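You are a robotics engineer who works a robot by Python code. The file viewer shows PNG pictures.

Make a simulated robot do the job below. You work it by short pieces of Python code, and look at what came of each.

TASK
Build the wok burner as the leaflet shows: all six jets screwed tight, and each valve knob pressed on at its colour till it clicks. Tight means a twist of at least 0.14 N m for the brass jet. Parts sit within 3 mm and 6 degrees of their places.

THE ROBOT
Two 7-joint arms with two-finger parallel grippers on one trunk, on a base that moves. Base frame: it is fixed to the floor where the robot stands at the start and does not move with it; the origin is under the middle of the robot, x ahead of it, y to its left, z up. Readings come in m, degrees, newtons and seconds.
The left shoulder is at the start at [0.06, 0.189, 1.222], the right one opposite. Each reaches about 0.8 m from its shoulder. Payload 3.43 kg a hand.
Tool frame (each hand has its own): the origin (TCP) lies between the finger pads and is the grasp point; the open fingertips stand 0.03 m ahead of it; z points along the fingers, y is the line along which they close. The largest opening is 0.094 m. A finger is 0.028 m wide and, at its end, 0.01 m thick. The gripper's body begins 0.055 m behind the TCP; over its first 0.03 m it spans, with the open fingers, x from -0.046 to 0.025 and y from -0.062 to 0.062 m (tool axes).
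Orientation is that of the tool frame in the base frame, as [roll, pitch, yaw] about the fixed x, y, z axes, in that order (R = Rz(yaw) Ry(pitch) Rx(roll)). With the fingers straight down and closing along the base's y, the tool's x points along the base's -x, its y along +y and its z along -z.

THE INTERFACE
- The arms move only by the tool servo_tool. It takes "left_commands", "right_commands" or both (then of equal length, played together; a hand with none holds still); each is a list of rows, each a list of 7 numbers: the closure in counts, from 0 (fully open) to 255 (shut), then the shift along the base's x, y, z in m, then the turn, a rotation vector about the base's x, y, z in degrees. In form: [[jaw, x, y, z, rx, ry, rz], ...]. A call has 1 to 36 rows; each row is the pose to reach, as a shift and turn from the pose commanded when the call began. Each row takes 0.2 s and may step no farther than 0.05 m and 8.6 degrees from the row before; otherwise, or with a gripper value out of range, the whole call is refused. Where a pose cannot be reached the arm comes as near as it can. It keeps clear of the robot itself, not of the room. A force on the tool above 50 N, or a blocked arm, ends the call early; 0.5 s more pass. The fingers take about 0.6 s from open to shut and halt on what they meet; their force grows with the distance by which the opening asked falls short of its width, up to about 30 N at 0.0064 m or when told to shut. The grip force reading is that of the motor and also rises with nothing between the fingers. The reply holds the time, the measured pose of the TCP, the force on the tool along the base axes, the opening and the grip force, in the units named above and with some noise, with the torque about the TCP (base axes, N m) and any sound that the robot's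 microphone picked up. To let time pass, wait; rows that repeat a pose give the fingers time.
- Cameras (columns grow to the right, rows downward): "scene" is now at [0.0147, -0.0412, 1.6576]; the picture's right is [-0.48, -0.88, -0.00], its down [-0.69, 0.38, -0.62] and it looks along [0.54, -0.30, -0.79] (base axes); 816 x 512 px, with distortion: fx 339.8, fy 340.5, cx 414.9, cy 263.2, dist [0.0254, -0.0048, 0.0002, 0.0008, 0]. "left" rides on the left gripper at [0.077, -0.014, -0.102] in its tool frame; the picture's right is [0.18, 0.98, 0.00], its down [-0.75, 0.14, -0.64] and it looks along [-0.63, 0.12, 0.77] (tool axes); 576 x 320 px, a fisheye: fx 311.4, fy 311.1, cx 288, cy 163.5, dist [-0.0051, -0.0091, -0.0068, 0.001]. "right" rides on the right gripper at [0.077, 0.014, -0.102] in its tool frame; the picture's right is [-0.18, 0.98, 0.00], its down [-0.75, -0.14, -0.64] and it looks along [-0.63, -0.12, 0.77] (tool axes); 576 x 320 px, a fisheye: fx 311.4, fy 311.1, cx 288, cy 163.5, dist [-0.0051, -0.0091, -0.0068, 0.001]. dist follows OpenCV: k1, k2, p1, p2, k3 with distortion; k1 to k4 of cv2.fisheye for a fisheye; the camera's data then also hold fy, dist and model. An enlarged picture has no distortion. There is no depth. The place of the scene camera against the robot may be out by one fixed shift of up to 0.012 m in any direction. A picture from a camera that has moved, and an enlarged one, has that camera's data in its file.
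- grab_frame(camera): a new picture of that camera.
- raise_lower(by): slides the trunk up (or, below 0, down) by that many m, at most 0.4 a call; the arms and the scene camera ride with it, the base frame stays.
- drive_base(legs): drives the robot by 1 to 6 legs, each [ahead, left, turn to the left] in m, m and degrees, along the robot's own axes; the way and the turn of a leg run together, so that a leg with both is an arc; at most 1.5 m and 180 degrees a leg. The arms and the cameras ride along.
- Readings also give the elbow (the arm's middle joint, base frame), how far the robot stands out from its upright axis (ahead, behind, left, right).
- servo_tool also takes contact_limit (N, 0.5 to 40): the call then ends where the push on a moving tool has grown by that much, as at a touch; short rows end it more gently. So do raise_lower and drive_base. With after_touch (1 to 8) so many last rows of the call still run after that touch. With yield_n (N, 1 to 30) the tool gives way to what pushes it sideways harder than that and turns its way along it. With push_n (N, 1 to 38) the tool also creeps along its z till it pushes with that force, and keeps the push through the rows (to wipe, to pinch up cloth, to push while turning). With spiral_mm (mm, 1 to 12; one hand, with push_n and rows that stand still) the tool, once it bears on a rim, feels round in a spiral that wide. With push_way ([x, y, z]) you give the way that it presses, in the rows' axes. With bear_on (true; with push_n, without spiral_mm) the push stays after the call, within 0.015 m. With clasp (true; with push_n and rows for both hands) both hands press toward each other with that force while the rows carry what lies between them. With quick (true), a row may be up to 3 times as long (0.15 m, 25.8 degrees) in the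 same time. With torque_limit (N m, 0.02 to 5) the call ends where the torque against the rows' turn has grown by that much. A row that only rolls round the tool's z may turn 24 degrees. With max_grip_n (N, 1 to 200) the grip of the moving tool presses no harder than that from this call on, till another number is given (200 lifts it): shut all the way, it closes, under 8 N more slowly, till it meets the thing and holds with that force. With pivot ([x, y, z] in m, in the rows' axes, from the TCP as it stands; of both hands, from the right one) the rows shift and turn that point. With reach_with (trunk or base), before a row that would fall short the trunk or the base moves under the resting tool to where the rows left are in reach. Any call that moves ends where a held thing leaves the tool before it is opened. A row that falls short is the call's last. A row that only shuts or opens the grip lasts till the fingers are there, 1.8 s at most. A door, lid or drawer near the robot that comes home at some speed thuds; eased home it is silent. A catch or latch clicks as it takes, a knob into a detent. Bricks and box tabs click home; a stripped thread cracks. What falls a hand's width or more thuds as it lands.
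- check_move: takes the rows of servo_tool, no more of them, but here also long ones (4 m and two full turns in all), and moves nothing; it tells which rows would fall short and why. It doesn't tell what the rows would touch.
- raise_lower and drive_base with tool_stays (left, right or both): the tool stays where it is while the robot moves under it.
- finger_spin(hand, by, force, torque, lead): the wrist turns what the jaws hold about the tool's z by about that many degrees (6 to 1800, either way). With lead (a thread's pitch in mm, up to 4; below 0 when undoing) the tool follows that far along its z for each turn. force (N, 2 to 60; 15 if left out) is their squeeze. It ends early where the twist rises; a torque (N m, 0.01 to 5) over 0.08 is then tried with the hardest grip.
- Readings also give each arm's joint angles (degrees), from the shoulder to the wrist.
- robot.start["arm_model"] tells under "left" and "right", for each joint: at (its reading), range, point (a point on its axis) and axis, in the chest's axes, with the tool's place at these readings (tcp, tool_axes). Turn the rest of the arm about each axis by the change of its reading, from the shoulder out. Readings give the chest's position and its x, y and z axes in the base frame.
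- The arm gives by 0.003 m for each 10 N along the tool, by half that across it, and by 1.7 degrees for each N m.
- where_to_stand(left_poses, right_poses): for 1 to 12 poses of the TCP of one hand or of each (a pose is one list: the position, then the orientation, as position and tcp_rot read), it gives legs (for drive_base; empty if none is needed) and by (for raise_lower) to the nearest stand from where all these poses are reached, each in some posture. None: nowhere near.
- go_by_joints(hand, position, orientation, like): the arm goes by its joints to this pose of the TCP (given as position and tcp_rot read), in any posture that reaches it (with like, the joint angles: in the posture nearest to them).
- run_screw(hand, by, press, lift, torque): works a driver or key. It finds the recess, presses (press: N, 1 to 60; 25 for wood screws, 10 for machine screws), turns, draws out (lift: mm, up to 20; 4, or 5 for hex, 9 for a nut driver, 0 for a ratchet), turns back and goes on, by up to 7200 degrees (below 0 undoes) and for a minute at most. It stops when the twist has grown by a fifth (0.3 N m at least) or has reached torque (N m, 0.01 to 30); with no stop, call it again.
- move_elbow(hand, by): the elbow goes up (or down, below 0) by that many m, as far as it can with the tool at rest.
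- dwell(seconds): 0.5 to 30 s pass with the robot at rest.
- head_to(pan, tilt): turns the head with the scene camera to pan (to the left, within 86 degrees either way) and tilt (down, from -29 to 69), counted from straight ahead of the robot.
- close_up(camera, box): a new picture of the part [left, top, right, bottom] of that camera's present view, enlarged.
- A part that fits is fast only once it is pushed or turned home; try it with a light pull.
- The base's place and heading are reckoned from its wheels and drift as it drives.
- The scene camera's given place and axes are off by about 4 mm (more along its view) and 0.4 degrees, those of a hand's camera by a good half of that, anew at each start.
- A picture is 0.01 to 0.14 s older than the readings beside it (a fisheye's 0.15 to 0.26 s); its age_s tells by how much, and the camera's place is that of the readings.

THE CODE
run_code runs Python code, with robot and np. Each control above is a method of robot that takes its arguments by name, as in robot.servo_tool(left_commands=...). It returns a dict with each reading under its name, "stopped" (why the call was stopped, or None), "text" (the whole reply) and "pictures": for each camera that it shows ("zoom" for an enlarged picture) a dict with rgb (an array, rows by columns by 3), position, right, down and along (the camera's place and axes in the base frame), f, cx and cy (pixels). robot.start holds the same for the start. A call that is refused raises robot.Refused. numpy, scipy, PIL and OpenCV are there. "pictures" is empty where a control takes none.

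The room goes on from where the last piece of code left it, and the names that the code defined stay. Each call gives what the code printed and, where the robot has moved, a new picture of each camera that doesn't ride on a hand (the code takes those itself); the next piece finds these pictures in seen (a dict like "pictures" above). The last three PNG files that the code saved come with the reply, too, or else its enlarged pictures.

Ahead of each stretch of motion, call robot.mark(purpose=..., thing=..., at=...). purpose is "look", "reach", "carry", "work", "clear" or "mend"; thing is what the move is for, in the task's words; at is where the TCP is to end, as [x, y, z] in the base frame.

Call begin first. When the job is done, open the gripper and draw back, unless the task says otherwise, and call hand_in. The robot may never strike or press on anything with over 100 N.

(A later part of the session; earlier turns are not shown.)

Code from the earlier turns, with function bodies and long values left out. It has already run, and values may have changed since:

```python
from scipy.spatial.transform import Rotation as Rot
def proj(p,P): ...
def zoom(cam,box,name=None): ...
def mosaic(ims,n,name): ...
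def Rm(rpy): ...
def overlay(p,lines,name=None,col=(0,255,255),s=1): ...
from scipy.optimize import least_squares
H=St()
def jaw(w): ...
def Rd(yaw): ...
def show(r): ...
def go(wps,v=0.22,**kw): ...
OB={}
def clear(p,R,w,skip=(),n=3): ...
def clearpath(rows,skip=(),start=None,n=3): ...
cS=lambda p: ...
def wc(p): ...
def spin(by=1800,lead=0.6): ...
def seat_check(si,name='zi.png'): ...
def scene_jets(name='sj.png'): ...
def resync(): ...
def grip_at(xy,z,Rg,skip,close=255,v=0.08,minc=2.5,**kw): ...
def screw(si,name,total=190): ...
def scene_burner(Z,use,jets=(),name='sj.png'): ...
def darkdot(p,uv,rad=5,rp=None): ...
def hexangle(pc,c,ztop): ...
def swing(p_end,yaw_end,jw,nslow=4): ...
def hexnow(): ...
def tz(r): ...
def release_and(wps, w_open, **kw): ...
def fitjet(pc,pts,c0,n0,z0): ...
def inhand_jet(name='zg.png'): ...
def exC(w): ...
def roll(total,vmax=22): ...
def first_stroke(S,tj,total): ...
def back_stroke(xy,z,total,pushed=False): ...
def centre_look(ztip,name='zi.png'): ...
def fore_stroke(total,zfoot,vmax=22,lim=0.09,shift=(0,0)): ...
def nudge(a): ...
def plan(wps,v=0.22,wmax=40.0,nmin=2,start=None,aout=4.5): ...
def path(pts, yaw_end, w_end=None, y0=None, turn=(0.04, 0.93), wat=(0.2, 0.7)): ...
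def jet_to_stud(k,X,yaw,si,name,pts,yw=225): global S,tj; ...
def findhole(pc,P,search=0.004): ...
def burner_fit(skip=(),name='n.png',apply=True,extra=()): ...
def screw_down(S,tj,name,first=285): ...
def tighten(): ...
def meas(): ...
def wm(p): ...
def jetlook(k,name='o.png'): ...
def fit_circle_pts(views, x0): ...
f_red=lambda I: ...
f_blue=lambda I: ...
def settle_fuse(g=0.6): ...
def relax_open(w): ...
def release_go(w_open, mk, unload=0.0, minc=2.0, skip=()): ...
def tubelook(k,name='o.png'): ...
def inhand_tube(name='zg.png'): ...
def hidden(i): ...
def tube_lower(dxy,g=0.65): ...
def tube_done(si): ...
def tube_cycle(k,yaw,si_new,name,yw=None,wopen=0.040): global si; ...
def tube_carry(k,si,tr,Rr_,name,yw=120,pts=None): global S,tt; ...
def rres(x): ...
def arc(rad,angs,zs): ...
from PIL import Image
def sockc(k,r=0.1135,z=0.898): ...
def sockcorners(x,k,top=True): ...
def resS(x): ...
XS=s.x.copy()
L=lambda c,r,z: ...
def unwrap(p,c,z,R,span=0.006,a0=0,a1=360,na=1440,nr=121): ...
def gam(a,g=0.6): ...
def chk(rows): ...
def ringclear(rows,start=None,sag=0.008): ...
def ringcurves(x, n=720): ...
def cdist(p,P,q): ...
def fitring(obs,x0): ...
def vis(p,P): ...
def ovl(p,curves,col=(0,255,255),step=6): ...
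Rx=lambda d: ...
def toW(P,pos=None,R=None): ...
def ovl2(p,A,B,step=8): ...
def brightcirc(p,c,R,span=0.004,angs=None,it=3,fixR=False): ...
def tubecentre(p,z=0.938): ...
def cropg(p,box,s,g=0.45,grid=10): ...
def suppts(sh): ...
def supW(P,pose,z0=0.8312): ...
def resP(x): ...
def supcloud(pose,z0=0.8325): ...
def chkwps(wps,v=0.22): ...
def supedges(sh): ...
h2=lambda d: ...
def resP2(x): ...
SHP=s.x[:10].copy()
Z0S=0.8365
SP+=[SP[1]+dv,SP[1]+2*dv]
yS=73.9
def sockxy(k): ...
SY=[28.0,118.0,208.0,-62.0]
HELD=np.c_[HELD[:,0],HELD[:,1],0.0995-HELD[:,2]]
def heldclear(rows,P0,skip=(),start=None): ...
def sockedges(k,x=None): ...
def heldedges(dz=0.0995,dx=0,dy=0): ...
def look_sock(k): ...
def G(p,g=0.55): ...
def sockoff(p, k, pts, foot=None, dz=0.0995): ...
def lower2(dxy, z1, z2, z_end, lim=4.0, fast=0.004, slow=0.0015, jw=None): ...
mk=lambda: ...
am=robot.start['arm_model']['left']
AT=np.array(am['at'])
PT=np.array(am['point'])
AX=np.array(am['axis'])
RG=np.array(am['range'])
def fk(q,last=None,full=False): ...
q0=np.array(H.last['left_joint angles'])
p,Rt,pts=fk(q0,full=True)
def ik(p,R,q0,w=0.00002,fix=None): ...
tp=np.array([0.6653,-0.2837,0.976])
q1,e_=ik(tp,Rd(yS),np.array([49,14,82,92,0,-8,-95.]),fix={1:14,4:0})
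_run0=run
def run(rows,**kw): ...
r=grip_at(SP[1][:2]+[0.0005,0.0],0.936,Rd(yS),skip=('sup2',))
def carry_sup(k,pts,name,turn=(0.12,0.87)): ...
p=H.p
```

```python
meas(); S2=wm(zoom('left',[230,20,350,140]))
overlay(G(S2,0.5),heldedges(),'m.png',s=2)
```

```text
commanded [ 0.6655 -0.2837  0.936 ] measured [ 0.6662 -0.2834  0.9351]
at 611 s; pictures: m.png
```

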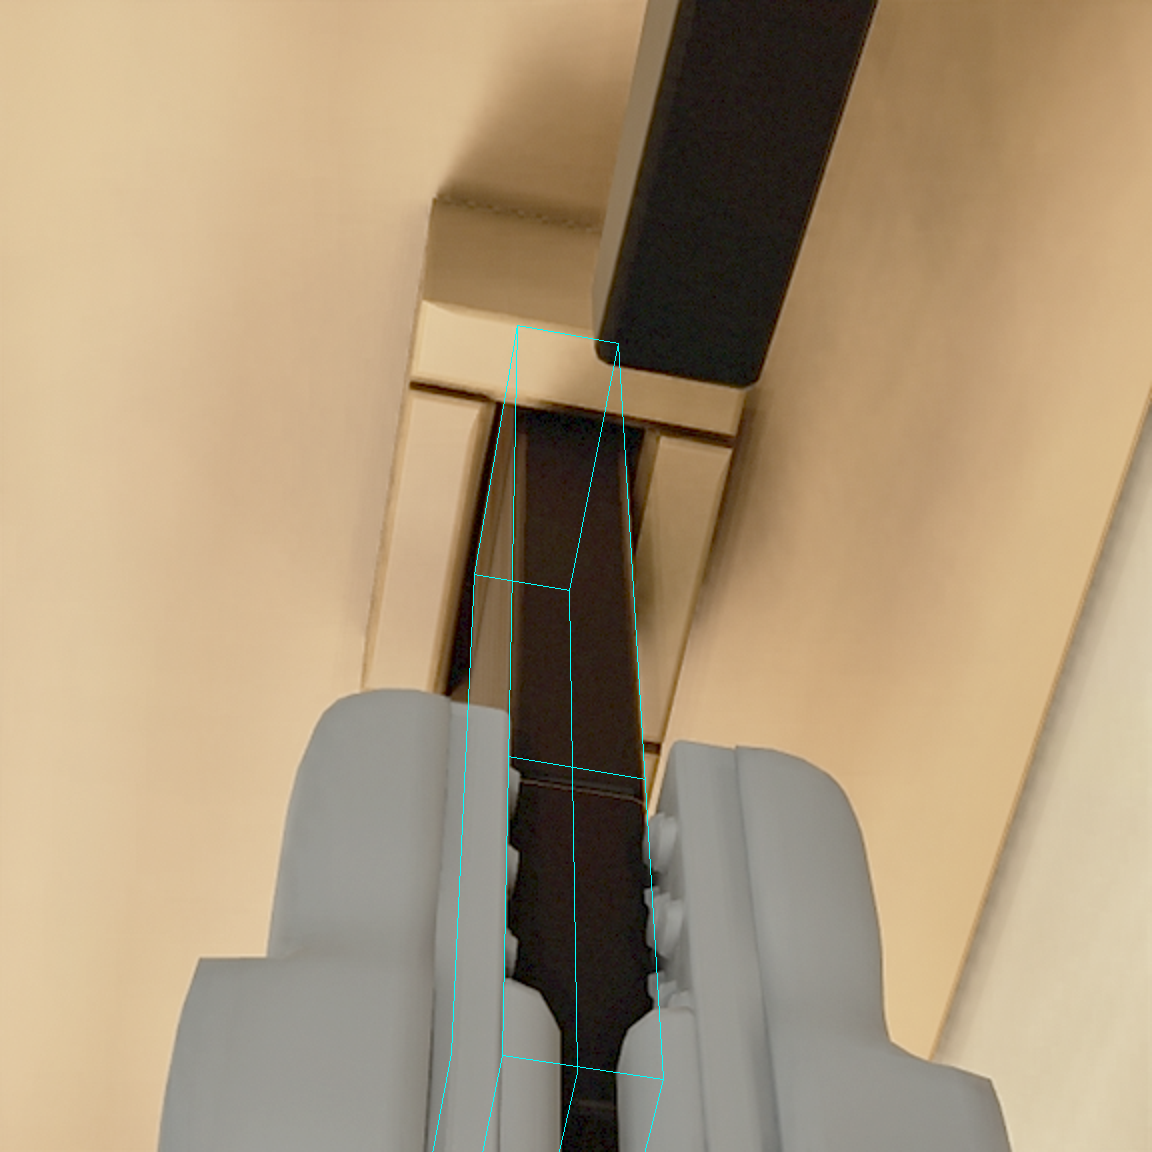

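```python
def carry_sup(k,pts,name,turn=(0.12,0.87)):
    rows=plan(path(pts,SY[k],turn=turn)); ext=[rows[-1]+[0,0,0,-d,0,0,0] for d in (0.014,0.03,0.048)]
    t=chk(np.vstack([rows,ext])); cp=clearpath(rows); hc=heldclear(rows,HELD); print(len(rows),t,cp,hc)
    if t.startswith('every') and cp[0][0]>8 and hc[0][0]>8 and 0.0068<H.last['left_grip_width']<0.012:
        robot.mark(purpose='carry',thing=name,at=[*map(float,sockxy(k)),0.981])
        r=run(rows)
        r=go([(H.p+[0,0,-0.007],H.R,H.j),(H.p+[0,0,-0.014],H.R,H.j)],v=0.04); meas(); print(r['left_joint angles'])
        V=look_sock(k)
        mosaic([overlay(G(p),sockedges(k)+heldedges()) for p in V]+[Image.fromarray(gam(V[0]['rgb'],0.55))],2,'m.png'); return V
p=H.p; k=3; e3=np.array([np.cos(np.radians(298)),np.sin(np.radians(298))]); tg=sockxy(3)+0.0008*e3
V=carry_sup(3,[[p[0],p[1],0.975],[p[0]-0.003,p[1]-0.018,1.015],[0.635,-0.43,1.055],[0.595,-0.58,1.063],[*tg+[0.001,0.004],1.058],[*tg,1.024]],'second support')
```

```text
26 every row is in reach [(20.4, 'sup3', 'f+', 0), (55.9, 'ring', 'f+', 25), (63.2, 's3', 'f-', 25)] [(13.9, 'ring', 24), (23.2, 'sock3', 25), (25.1, 's3', 21), (25.9, 's4', 18)]
t 616.1 stopped: None | pos [0.5662, -0.6736, 1.0233] rot [-179.9, 0.0, -62.1] F [0.1, 0.0, -0.8] T [-0.04, 0.0, -0.02] w 0.0079 gf 29.8
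   > left joints allow a turn about the tool's z of: [0.0, -330.0]
t 616.9 stopped: None | pos [0.5676, -0.6727, 1.0096] rot [-179.9, 0.1, -62.1] F [0.1, -0.6, -1.6] T [-0.01, -0.02, -0.02] w 0.0079 gf 30.4
   > left joints allow a turn about the tool's z of: [0.0, -330.0]
commanded [ 0.5672 -0.6728  1.01  ] measured [ 0.5665 -0.6739  1.0099]
[-18.4, 54.7, 20.7, 80.3, -0.5, 24.3, -163.1]
at 617 s; pictures: scene, m.png
```

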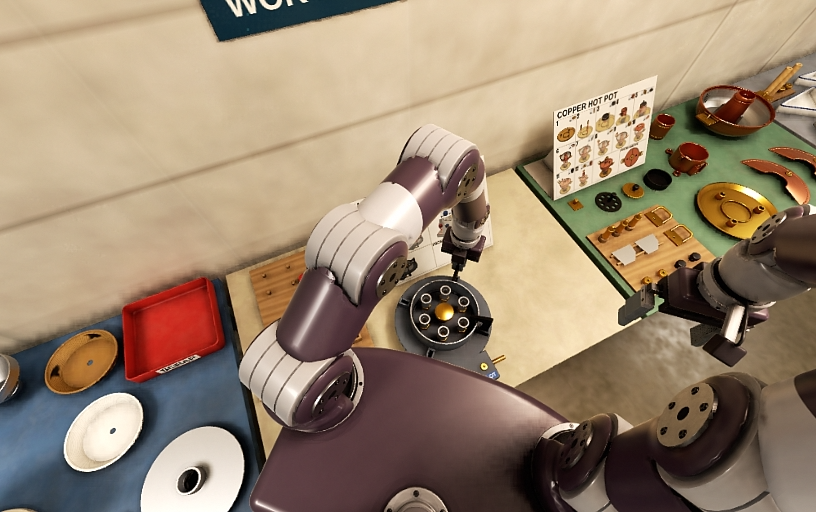

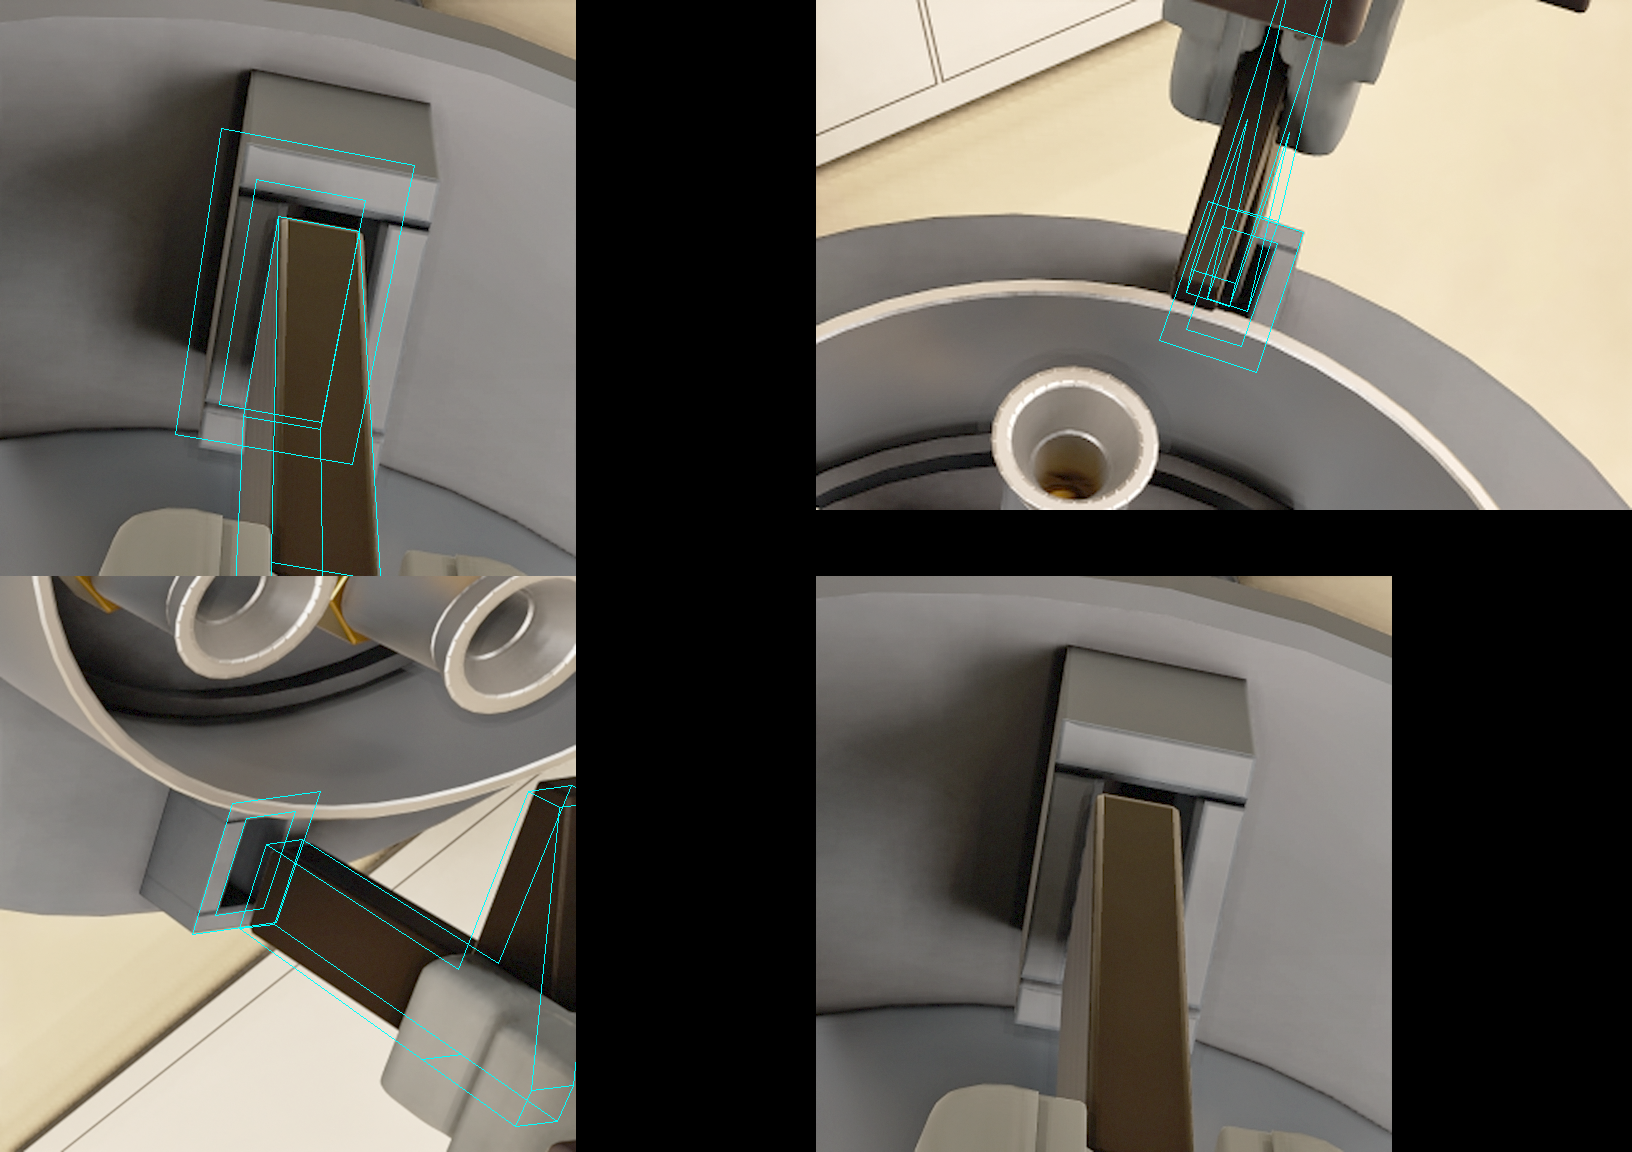

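```python
e=sockoff(V[0],3,[(247,143),(437,179),(198,446)],[(280,217),(363,232)])
if np.linalg.norm(e[:2])<0.004:
    r=lower2(e[:2]*0.9,1.0045,0.9985,0.975); meas()
    V=look_sock(k)
    mosaic([Image.fromarray(gam(p['rgb'],0.6)) for p in V],2,'m.png')
```

```text
socket [ 0.5641 -0.6724  0.9018] turn 0.1 res 1.1 foot [ 0.5665 -0.6737  0.9104] socket-foot mm [-2.4  1.3 -8.7] tool [-2.3  1.5  8.7]
t 620.5 stopped: stopped in row 15 (left hand): the force on the tool changed by as much as was asked; the commanded pose now lies on the row's line, as far along as the tool got | pos [0.5647, -0.6717, 0.9791] rot [-179.9, 0.1, -62.1] F [-0.9, -0.4, 0.0] T [0.01, -0.02, -0.03] w 0.0079 gf 29.6
   > left joints allow a turn about the tool's z of: [0.0, -330.0]
   > stopped in row 15 (left hand): the force on the tool changed by as much as was asked; the commanded pose now lies on the row's line, as far along as the tool got
commanded [ 0.565  -0.6716  0.9791] measured [ 0.5642 -0.6722  0.9798]
at 620 s; pictures: scene, m.png
```

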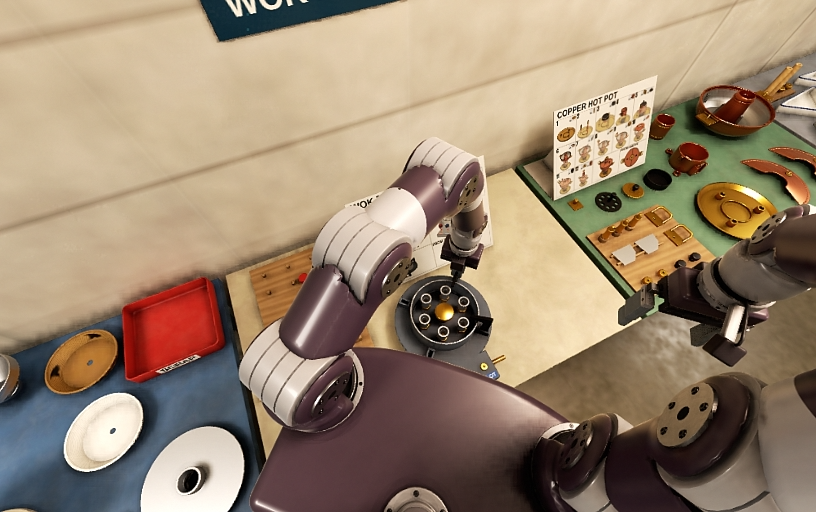

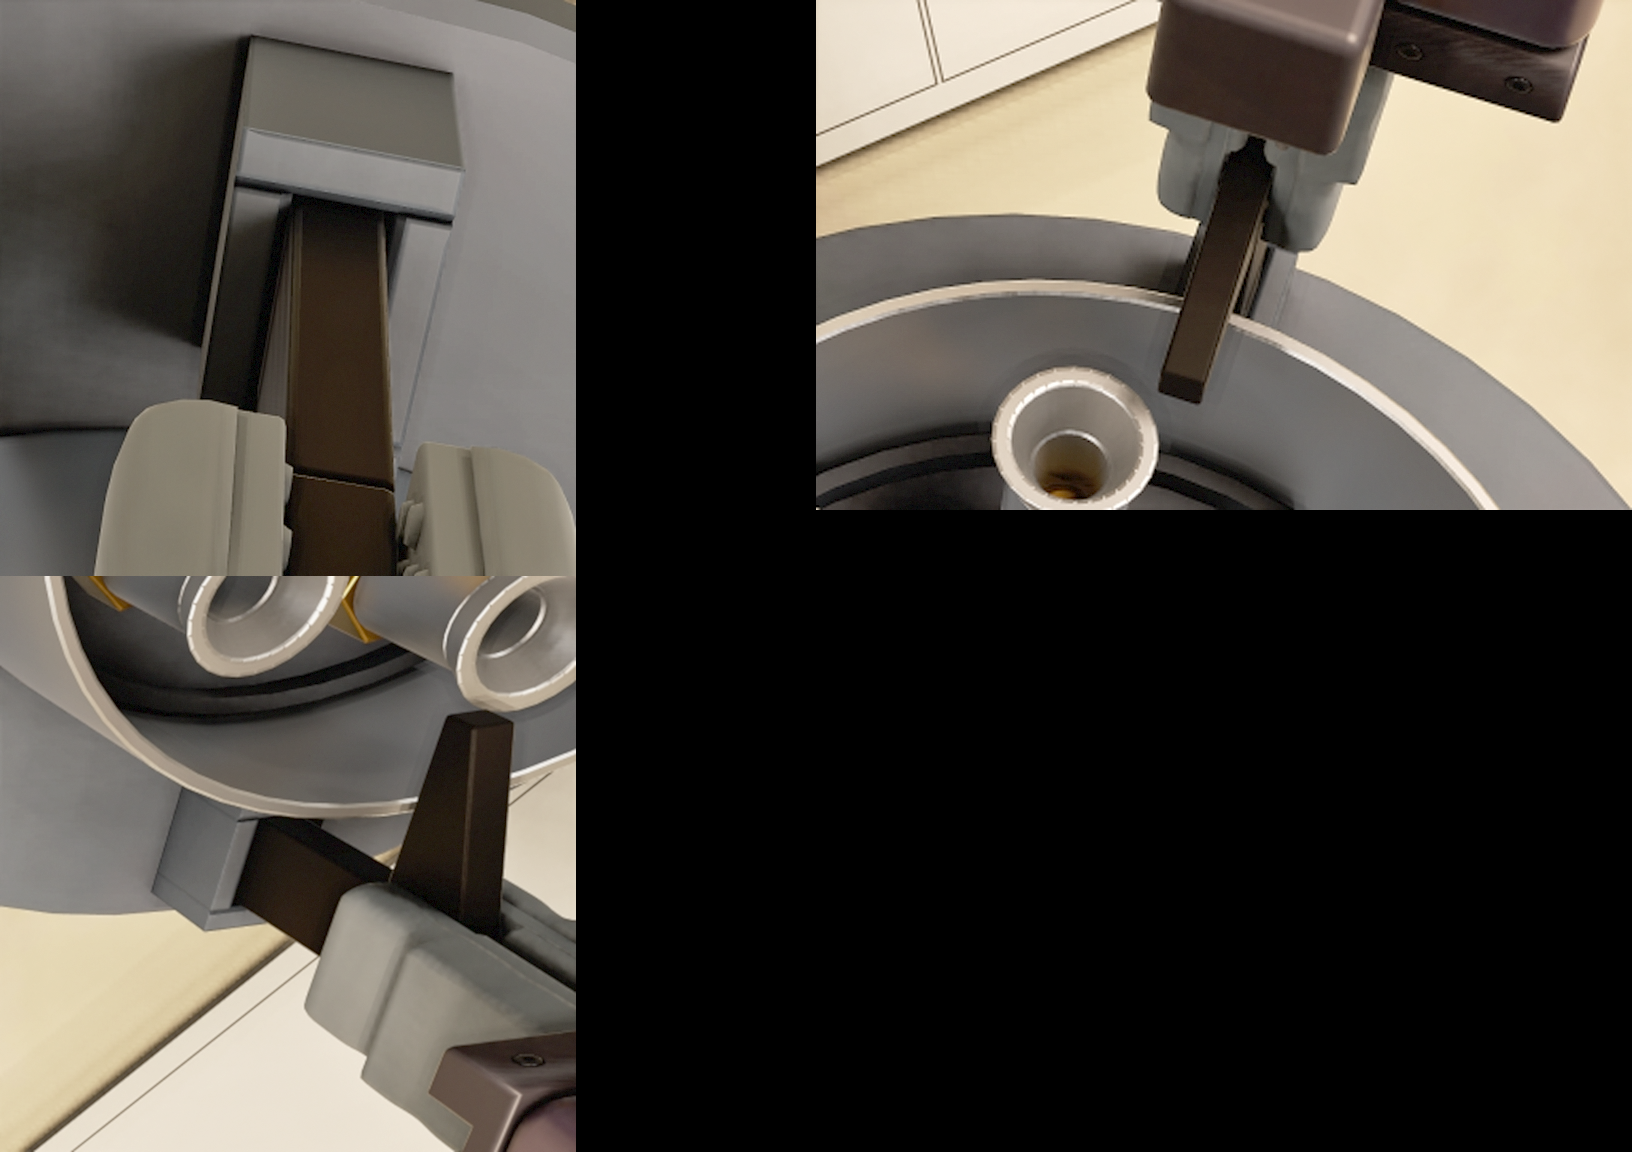

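```python
OB['set3']=supcloud([*sockxy(3),np.radians(298)],0.881)
def next_sup(j,pts,name):
    mk=lambda:path(pts,yS,0.024,turn=(0.1,0.9))
    j0=H.j; H.j=jaw(0.024); rows=plan(mk()); H.j=j0
    t=chk(np.vstack([rows]+[rows[-1]+[0,0,0,-d,0,0,0] for d in (0.007,0.02,0.033,0.041)])); print(len(rows),t)
    if t.startswith('every'):
        robot.mark(purpose='reach',thing=name,at=[*map(float,SP[j][:2]),0.936])
        r=release_go(0.024,mk,minc=3)
        if r is None: return
        print(r['left_joint angles'])
        meas(); S1=wm(zoom('left',[230,20,350,140]))
        ZS=cS(zoom('scene',[390,255,500,365])); ZS['position']=ZS['position']-np.r_[XS[8:10],0]
        mosaic([overlay(G(S1,0.5),[supW(e,SP[i],Z0S) for e in supedges(SHP) for i in range(j,4)]),overlay(G(ZS),[supW(e,[*sockxy(i),XS[2]+i*np.pi/2],0.881) for e in supedges(SHP) for i in range(4) if 'set%d'%i in OB])],2,'m.png')
p=H.p.copy()
next_sup(2,[[p[0],p[1],1.015],[p[0]+0.008,p[1]+0.022,1.035],[0.65,-0.47,1.03],[0.69,-0.32,1.015],[*SP[2][:2]+[0.002,-0.016],1.0],[*SP[2][:2],0.976]],'third support')
```

```text
26 every row is in reach
26 [(7.2, 'set3', 'f-', 0), (14.7, 'sup3', 'f+', 25), (16.2, 'ring', 'f-', 0), (30.8, 's3', 'f-', 0)]
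t 627.0 stopped: None | pos [0.6874, -0.207, 0.9757] rot [179.9, 0.1, 73.7] F [-0.3, 0.1, 0.1] T [0.02, 0.03, -0.01] w 0.0239 gf 0.0
   > left joints allow a turn about the tool's z of: [50.0, -290.0]
[70.8, 41.4, 43.1, 114.5, -0.4, -19.0, -116.6]
commanded [ 0.6873 -0.2069  0.976 ] measured [ 0.6876 -0.2074  0.9761]
at 627 s; pictures: scene, m.png
```

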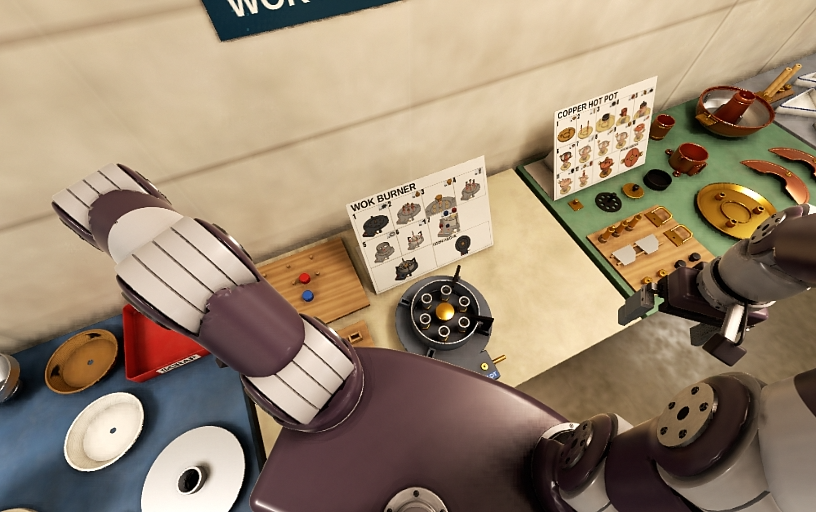

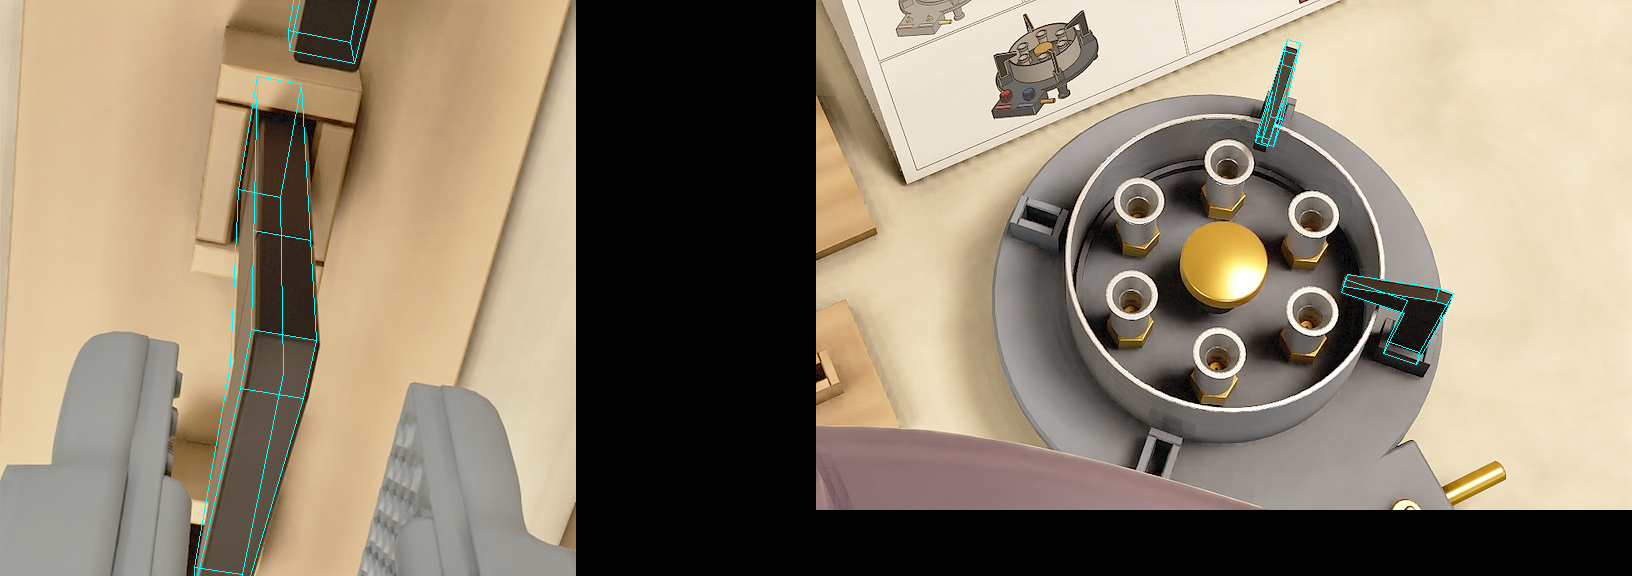

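```python
ev2=np.array([np.cos(1.289),np.sin(1.289)])
r=grip_at(SP[2][:2]+0.0008*ev2,0.936,Rd(yS),skip=('sup3',)); print(r['left_joint angles'])
del OB['sup3']
p=H.p; k=1; e1=np.array([np.cos(np.radians(118)),np.sin(np.radians(118))]); tg=sockxy(1)+0.0008*e1
for zz in (1.024,1.018,1.012):
    pts=[[p[0],p[1],0.975],[p[0]+0.001,p[1]-0.02,1.0],[0.675,-0.33,1.015],[0.60,-0.425,zz],[0.52,-0.452,zz],[*tg,zz]]
    rows=plan(path(pts,118,turn=(0.12,0.95))); ext=[rows[-1]+[0,0,0,-d,0,0,0] for d in (0.014,0.03,0.048)]
    print(zz,len(rows),chk(np.vstack([rows,ext])),clearpath(rows),heldclear(rows,HELD))
```

```text
[(21.4, 'sup4', 'f+', 2), (165.8, 'blue', 'f+', 3), (223.4, 'red', 'f+', 3)]
t 628.6 stopped: None | pos [0.6879, -0.2065, 0.9378] rot [179.9, 0.2, 73.7] F [0.4, 0.7, 1.0] T [0.03, -0.06, -0.01] w 0.0073 gf 29.7
   > left joints allow a turn about the tool's z of: [50.0, -290.0]
[71.1, 49.2, 44.4, 107.4, -0.4, -21.0, -116.9]
1.024 13 every row is in reach [(19.7, 'sup4', 'f+', 0), (55.5, 'ring', 'f-', 10), (63.3, 's0', 'f-', 12)] [(12.8, 'ring', 10), (22.5, 'sock1', 11), (25.2, 'sup4', 0), (35.4, 's0', 12)]
1.018 13 every row is in reach [(19.7, 'sup4', 'f+', 0), (49.5, 'ring', 'f-', 10), (58.1, 's0', 'f-', 11)] [(12.3, 'ring', 10), (16.5, 'sock1', 11), (25.2, 'sup4', 0), (35.3, 's0', 12)]
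1.012 13 every row is in reach [(19.7, 'sup4', 'f+', 0), (43.6, 'ring', 'f-', 10), (53.0, 's0', 'f-', 11)] [(10.5, 'sock1', 11), (12.8, 'ring', 10), (25.2, 'sup4', 0), (32.0, 'rim', 11)]
at 629 s; pictures: scene
```

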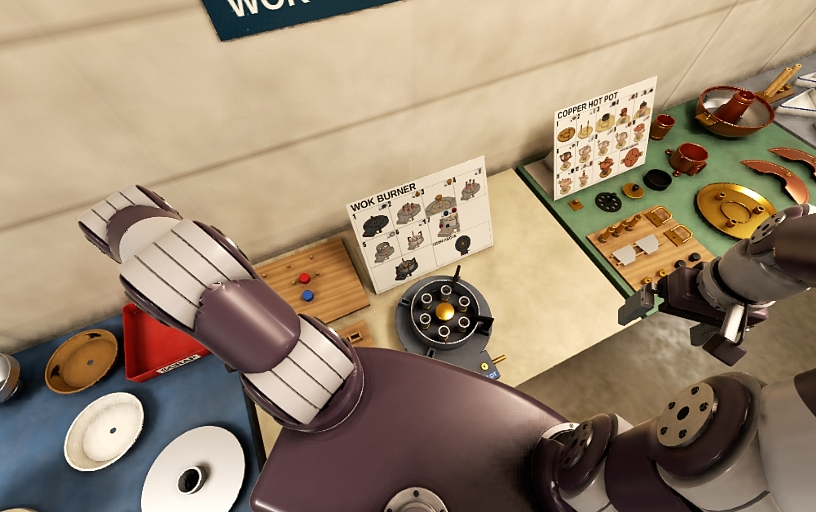

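```python
zz=1.022
pts=[[p[0],p[1],0.978],[p[0]+0.001,p[1]-0.02,1.002],[0.675,-0.33,1.015],[0.60,-0.42,zz],[0.52,-0.446,zz],[*tg,zz]]
rows=plan(path(pts,118,turn=(0.12,0.95)),v=0.18); ext=[rows[-1]+[0,0,0,-d,0,0,0] for d in (0.012,0.03,0.048)]
t=chk(np.vstack([rows,ext])); hc=heldclear(rows,HELD); print(len(rows),t,clearpath(rows),hc); print(np.round(rows[:5],4))
if t.startswith('every') and hc[0][0]>10:
    robot.mark(purpose='carry',thing='third support',at=[*map(float,sockxy(1)),0.981])
    r=run(rows)
    r=go([(H.p+[0,0,-0.006],H.R,H.j),(H.p+[0,0,-0.012],H.R,H.j)],v=0.04); meas(); print(r['left_joint angles'])
    V=look_sock(1)
    mosaic([overlay(G(p_),sockedges(1)+heldedges()) for p_ in V]+[Image.fromarray(gam(V[0]['rgb'],0.55))],2,'m.png')
```

```text
16 every row is in reach [(19.7, 'sup4', 'f+', 0), (53.8, 'ring', 'f-', 13), (61.6, 's0', 'f-', 15)] [(14.2, 'ring', 14), (20.5, 'sock1', 14), (25.2, 'sup4', 0), (35.4, 's0', 15)]
[[255.       0.       0.       0.0106   0.      -0.       0.    ]
 [255.       0.       0.       0.0338   0.      -0.       0.    ]
 [255.       0.0009  -0.015    0.0634  -0.      -0.       1.771 ]
 [255.      -0.0002  -0.0447   0.0715  -0.      -0.       5.253 ]
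 [255.      -0.0044  -0.0807   0.0756   0.      -0.       9.4786]]
t 632.7 stopped: None | pos [0.4595, -0.4716, 1.0243] rot [-179.8, 0.1, 118.0] F [-0.2, 0.0, -2.1] T [0.04, 0.02, 0.0] w 0.0078 gf 29.2
   > left joints allow a turn about the tool's z of: [200.0, -140.0]
t 633.6 stopped: None | pos [0.4607, -0.4701, 1.0123] rot [-179.8, 0.1, 118.0] F [0.2, -1.3, -1.6] T [0.02, -0.01, 0.0] w 0.0078 gf 30.2
   > left joints allow a turn about the tool's z of: [200.0, -140.0]
commanded [ 0.4602 -0.4718  1.01  ] measured [ 0.4602 -0.4708  1.0116]
[-34.6, 34.0, 41.3, 117.7, -0.2, -13.2, 32.8]
at 634 s; pictures: scene, m.png
```

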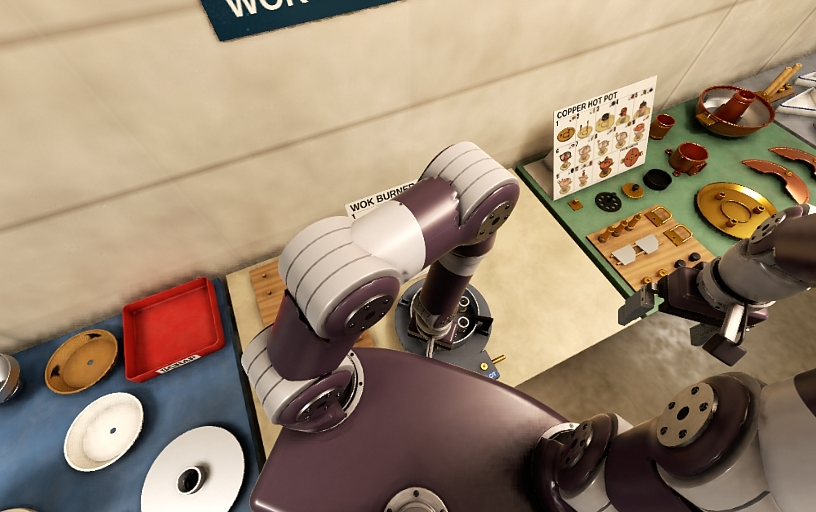

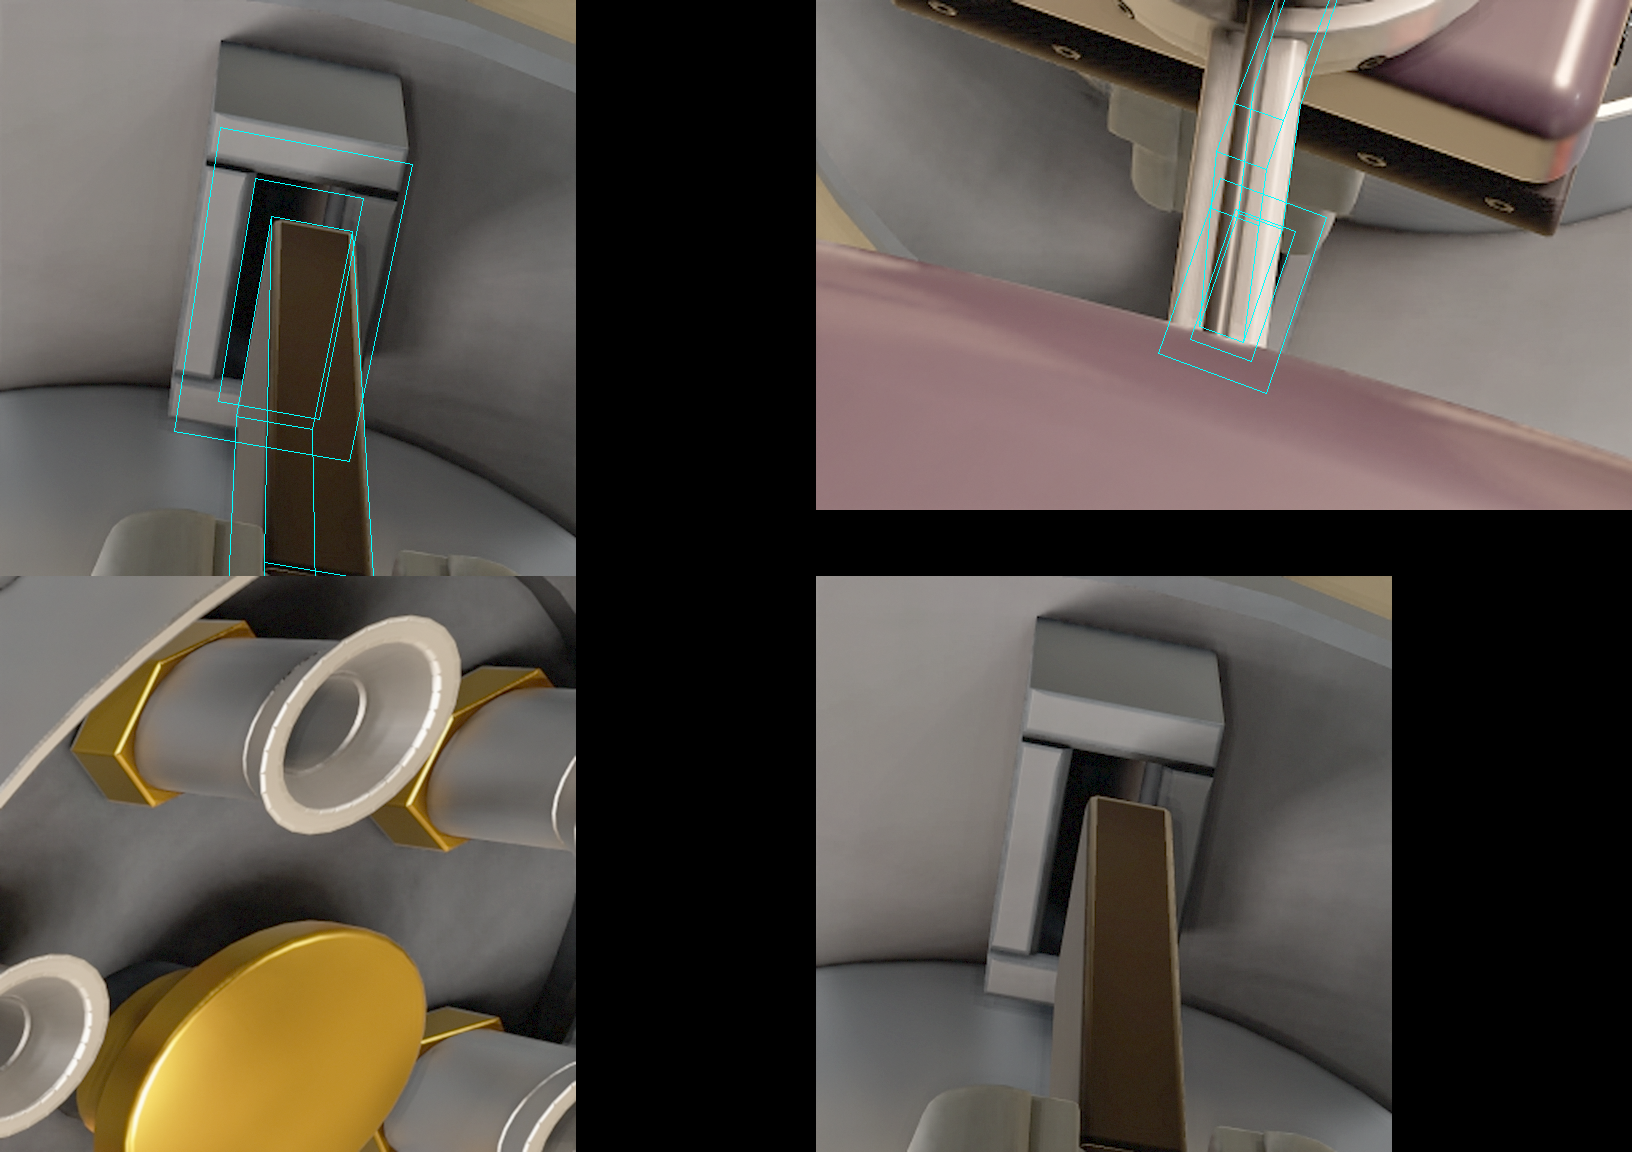

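```python
uv=proj(wm(H.pic),[[0.367,-0.497,0.885],[0.35,-0.564,0.885]]); print(uv)
ST2=[wm(zoom('left',[max(0,int(u-32)),max(0,int(v-32)),min(576,int(u+32)),max(4,int(v+32))])) for u,v in uv]
e=sockoff(V[0],1,[(215,112),(408,149),(169,415)],[(273,220),(354,234)],dz=0.1003)
if np.linalg.norm(e[:2])<0.004:
    r=lower2(e[:2]*1.0,1.0050,0.9985,0.975); meas()
    V=look_sock(1)
    mosaic([Image.fromarray(gam(p['rgb'],0.6)) for p in [V[0]]+ST2],3,'m.png')
```

```text
[[167.7861  10.949 ]
 [117.6008  67.0258]]
socket [ 0.4594 -0.4719  0.9015] turn -0.16 res 1.6 foot [ 0.4604 -0.4714  0.9113] socket-foot mm [-1.  -0.5 -9.8] tool [ 0.  -1.1  9.8]
t 637.3 stopped: stopped in row 16 (left hand): the force on the tool changed by as much as was asked; the commanded pose now lies on the row's line, as far along as the tool got | pos [0.4593, -0.4726, 0.9823] rot [179.9, 0.0, 118.0] F [-0.2, 0.1, -0.9] T [0.0, 0.02, -0.02] w 0.0078 gf 30.4
   > left joints allow a turn about the tool's z of: [200.0, -140.0]
   > stopped in row 16 (left hand): the force on the tool changed by as much as was asked; the commanded pose now lies on the row's line, as far along as the tool got
commanded [ 0.4592 -0.4724  0.9823] measured [ 0.4596 -0.4721  0.9823]
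at 637 s; pictures: scene, m.png
```

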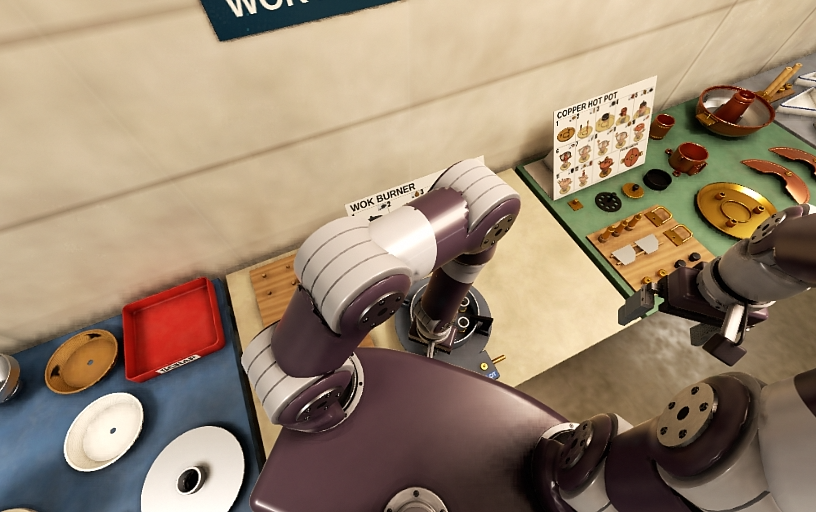

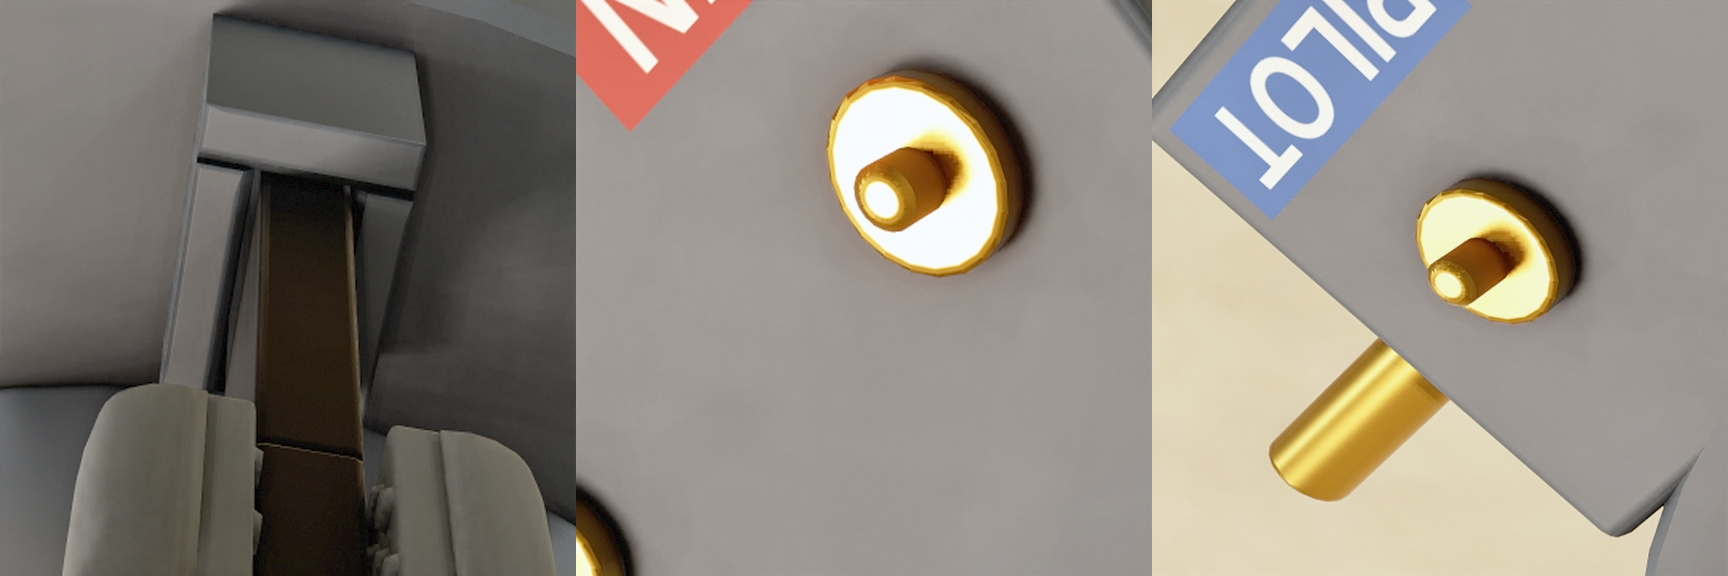

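```python
OB['set1']=supcloud([*sockxy(1),np.radians(118)],0.881)
p=H.p.copy()
next_sup(3,[[p[0],p[1],1.014],[p[0]+0.022,p[1]+0.004,1.026],[0.61,-0.42,1.02],[0.70,-0.28,1.005],[*SP[3][:2]+[0.0,-0.018],0.997],[*SP[3][:2],0.976]],'fourth support')
```

```text
15 every row is in reach
15 [(7.1, 'set1', 'f-', 1), (14.7, 'sup4', 'f+', 14), (20.9, 'ring', 'f+', 0), (35.0, 's0', 'f-', 0)]
t 641.7 stopped: None | pos [0.7101, -0.1298, 0.9734] rot [-179.9, 0.2, 73.7] F [0.0, 0.1, 0.7] T [0.03, -0.01, -0.02] w 0.0236 gf 0.1
   > left joints allow a turn about the tool's z of: [40.0, -300.0]
[86.9, 41.9, 41.5, 106.0, -0.2, -9.3, -132.8]
commanded [ 0.7095 -0.13    0.976 ] measured [ 0.7108 -0.1293  0.9729]
at 642 s; pictures: scene, m.png
```

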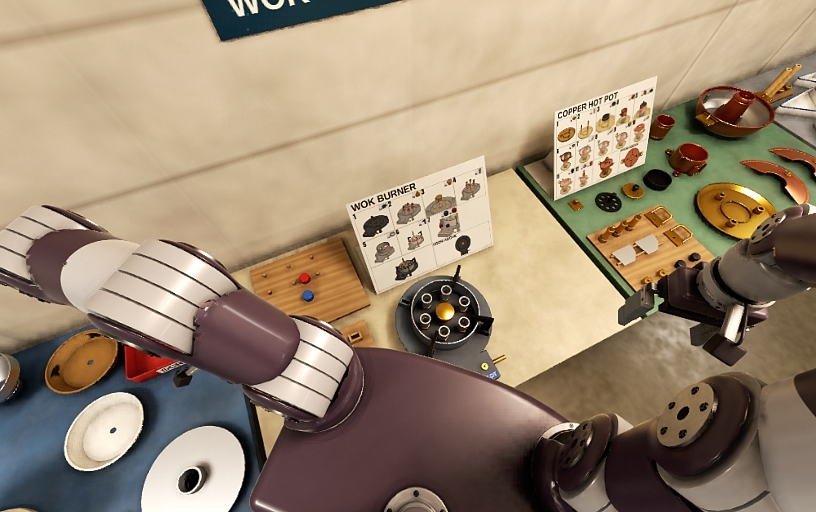

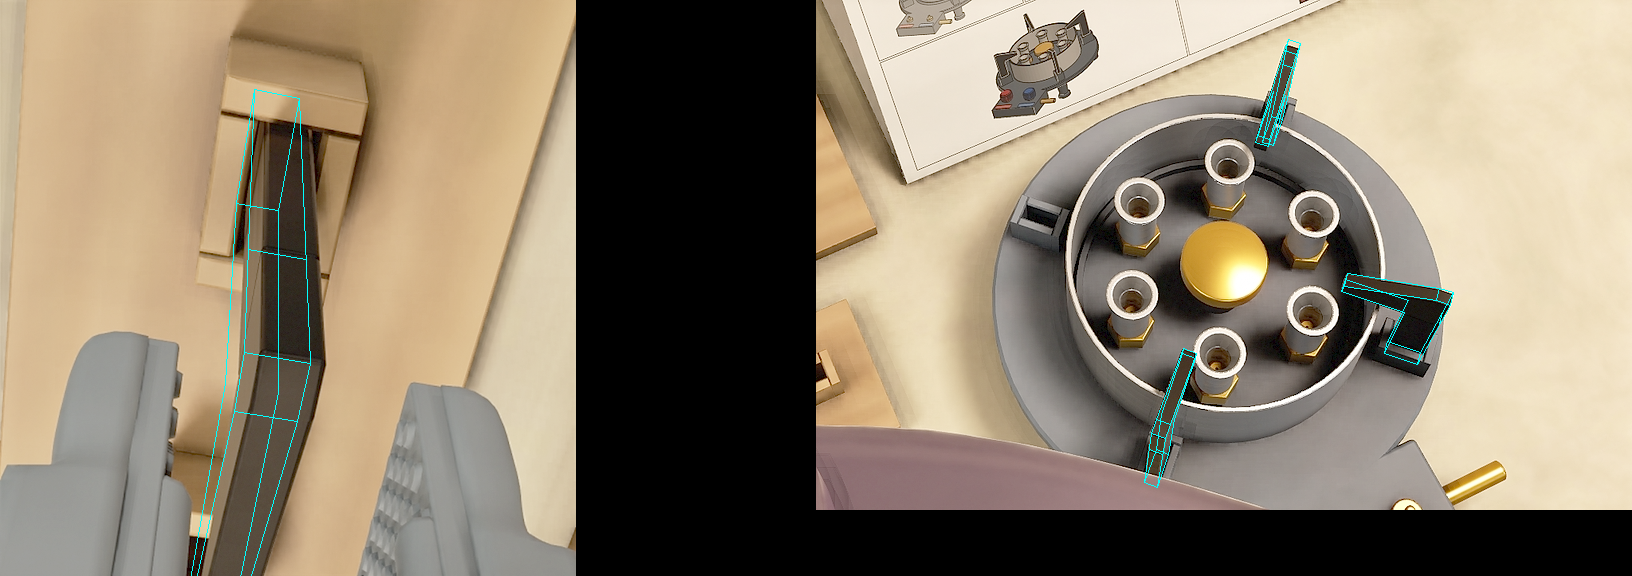

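```python
eu2=np.array([ev2[1],-ev2[0]])
r=grip_at(SP[3][:2]+0.0008*ev2+0.0014*eu2,0.936,Rd(yS),skip=('sup4',)); print(r['left_joint angles'])
del OB['sup4']
p=H.p; k=0; e0=np.array([np.cos(np.radians(28)),np.sin(np.radians(28))]); tg=sockxy(0)+0.0005*e0
V=carry_sup(0,[[p[0],p[1],0.978],[p[0],p[1]-0.02,1.002],[0.69,-0.30,1.022],[0.645,-0.46,1.03],[*tg+[0.006,0.008],1.03],[*tg,1.024]],'fourth support',turn=(0.12,0.9))
```

```text
[(204.7, 'blue', 'f+', 3), (232.2, 'peg3', 'f+', 3), (255.5, 'peg2', 'f+', 3)]
t 643.3 stopped: None | pos [0.7099, -0.1289, 0.9339] rot [-179.9, 0.3, 73.7] F [1.3, 0.4, 0.0] T [-0.04, -0.01, 0.0] w 0.0078 gf 30.3
   > left joints allow a turn about the tool's z of: [40.0, -300.0]
[86.9, 49.7, 42.4, 99.4, -0.6, -11.3, -132.4]
14 every row is in reach [(55.8, 'ring', 'f+', 13), (63.3, 's4', 'f+', 13), (76.3, 's5', 'f-', 13)] [(14.1, 'ring', 13), (23.2, 'sock0', 13), (35.2, 's4', 13), (43.5, 'rim', 13)]
t 647.0 stopped: None | pos [0.6124, -0.5181, 1.0246] rot [-179.7, 0.1, 28.0] F [0.1, -0.4, -1.9] T [0.03, -0.02, 0.03] w 0.0077 gf 29.8
   > left joints allow a turn about the tool's z of: [240.0, -360.0]
t 648.0 stopped: None | pos [0.6133, -0.5202, 1.0088] rot [-179.8, 0.1, 28.0] F [0.1, -0.3, -0.8] T [0.02, 0.0, 0.0] w 0.0077 gf 30.1
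   > left joints allow a turn about the tool's z of: [240.0, -360.0]
commanded [ 0.6139 -0.519   1.01  ] measured [ 0.6137 -0.5206  1.0086]
[-3.7, 39.0, 35.7, 103.8, -0.6, 1.7, -87.5]
at 648 s; pictures: scene, m.png
```

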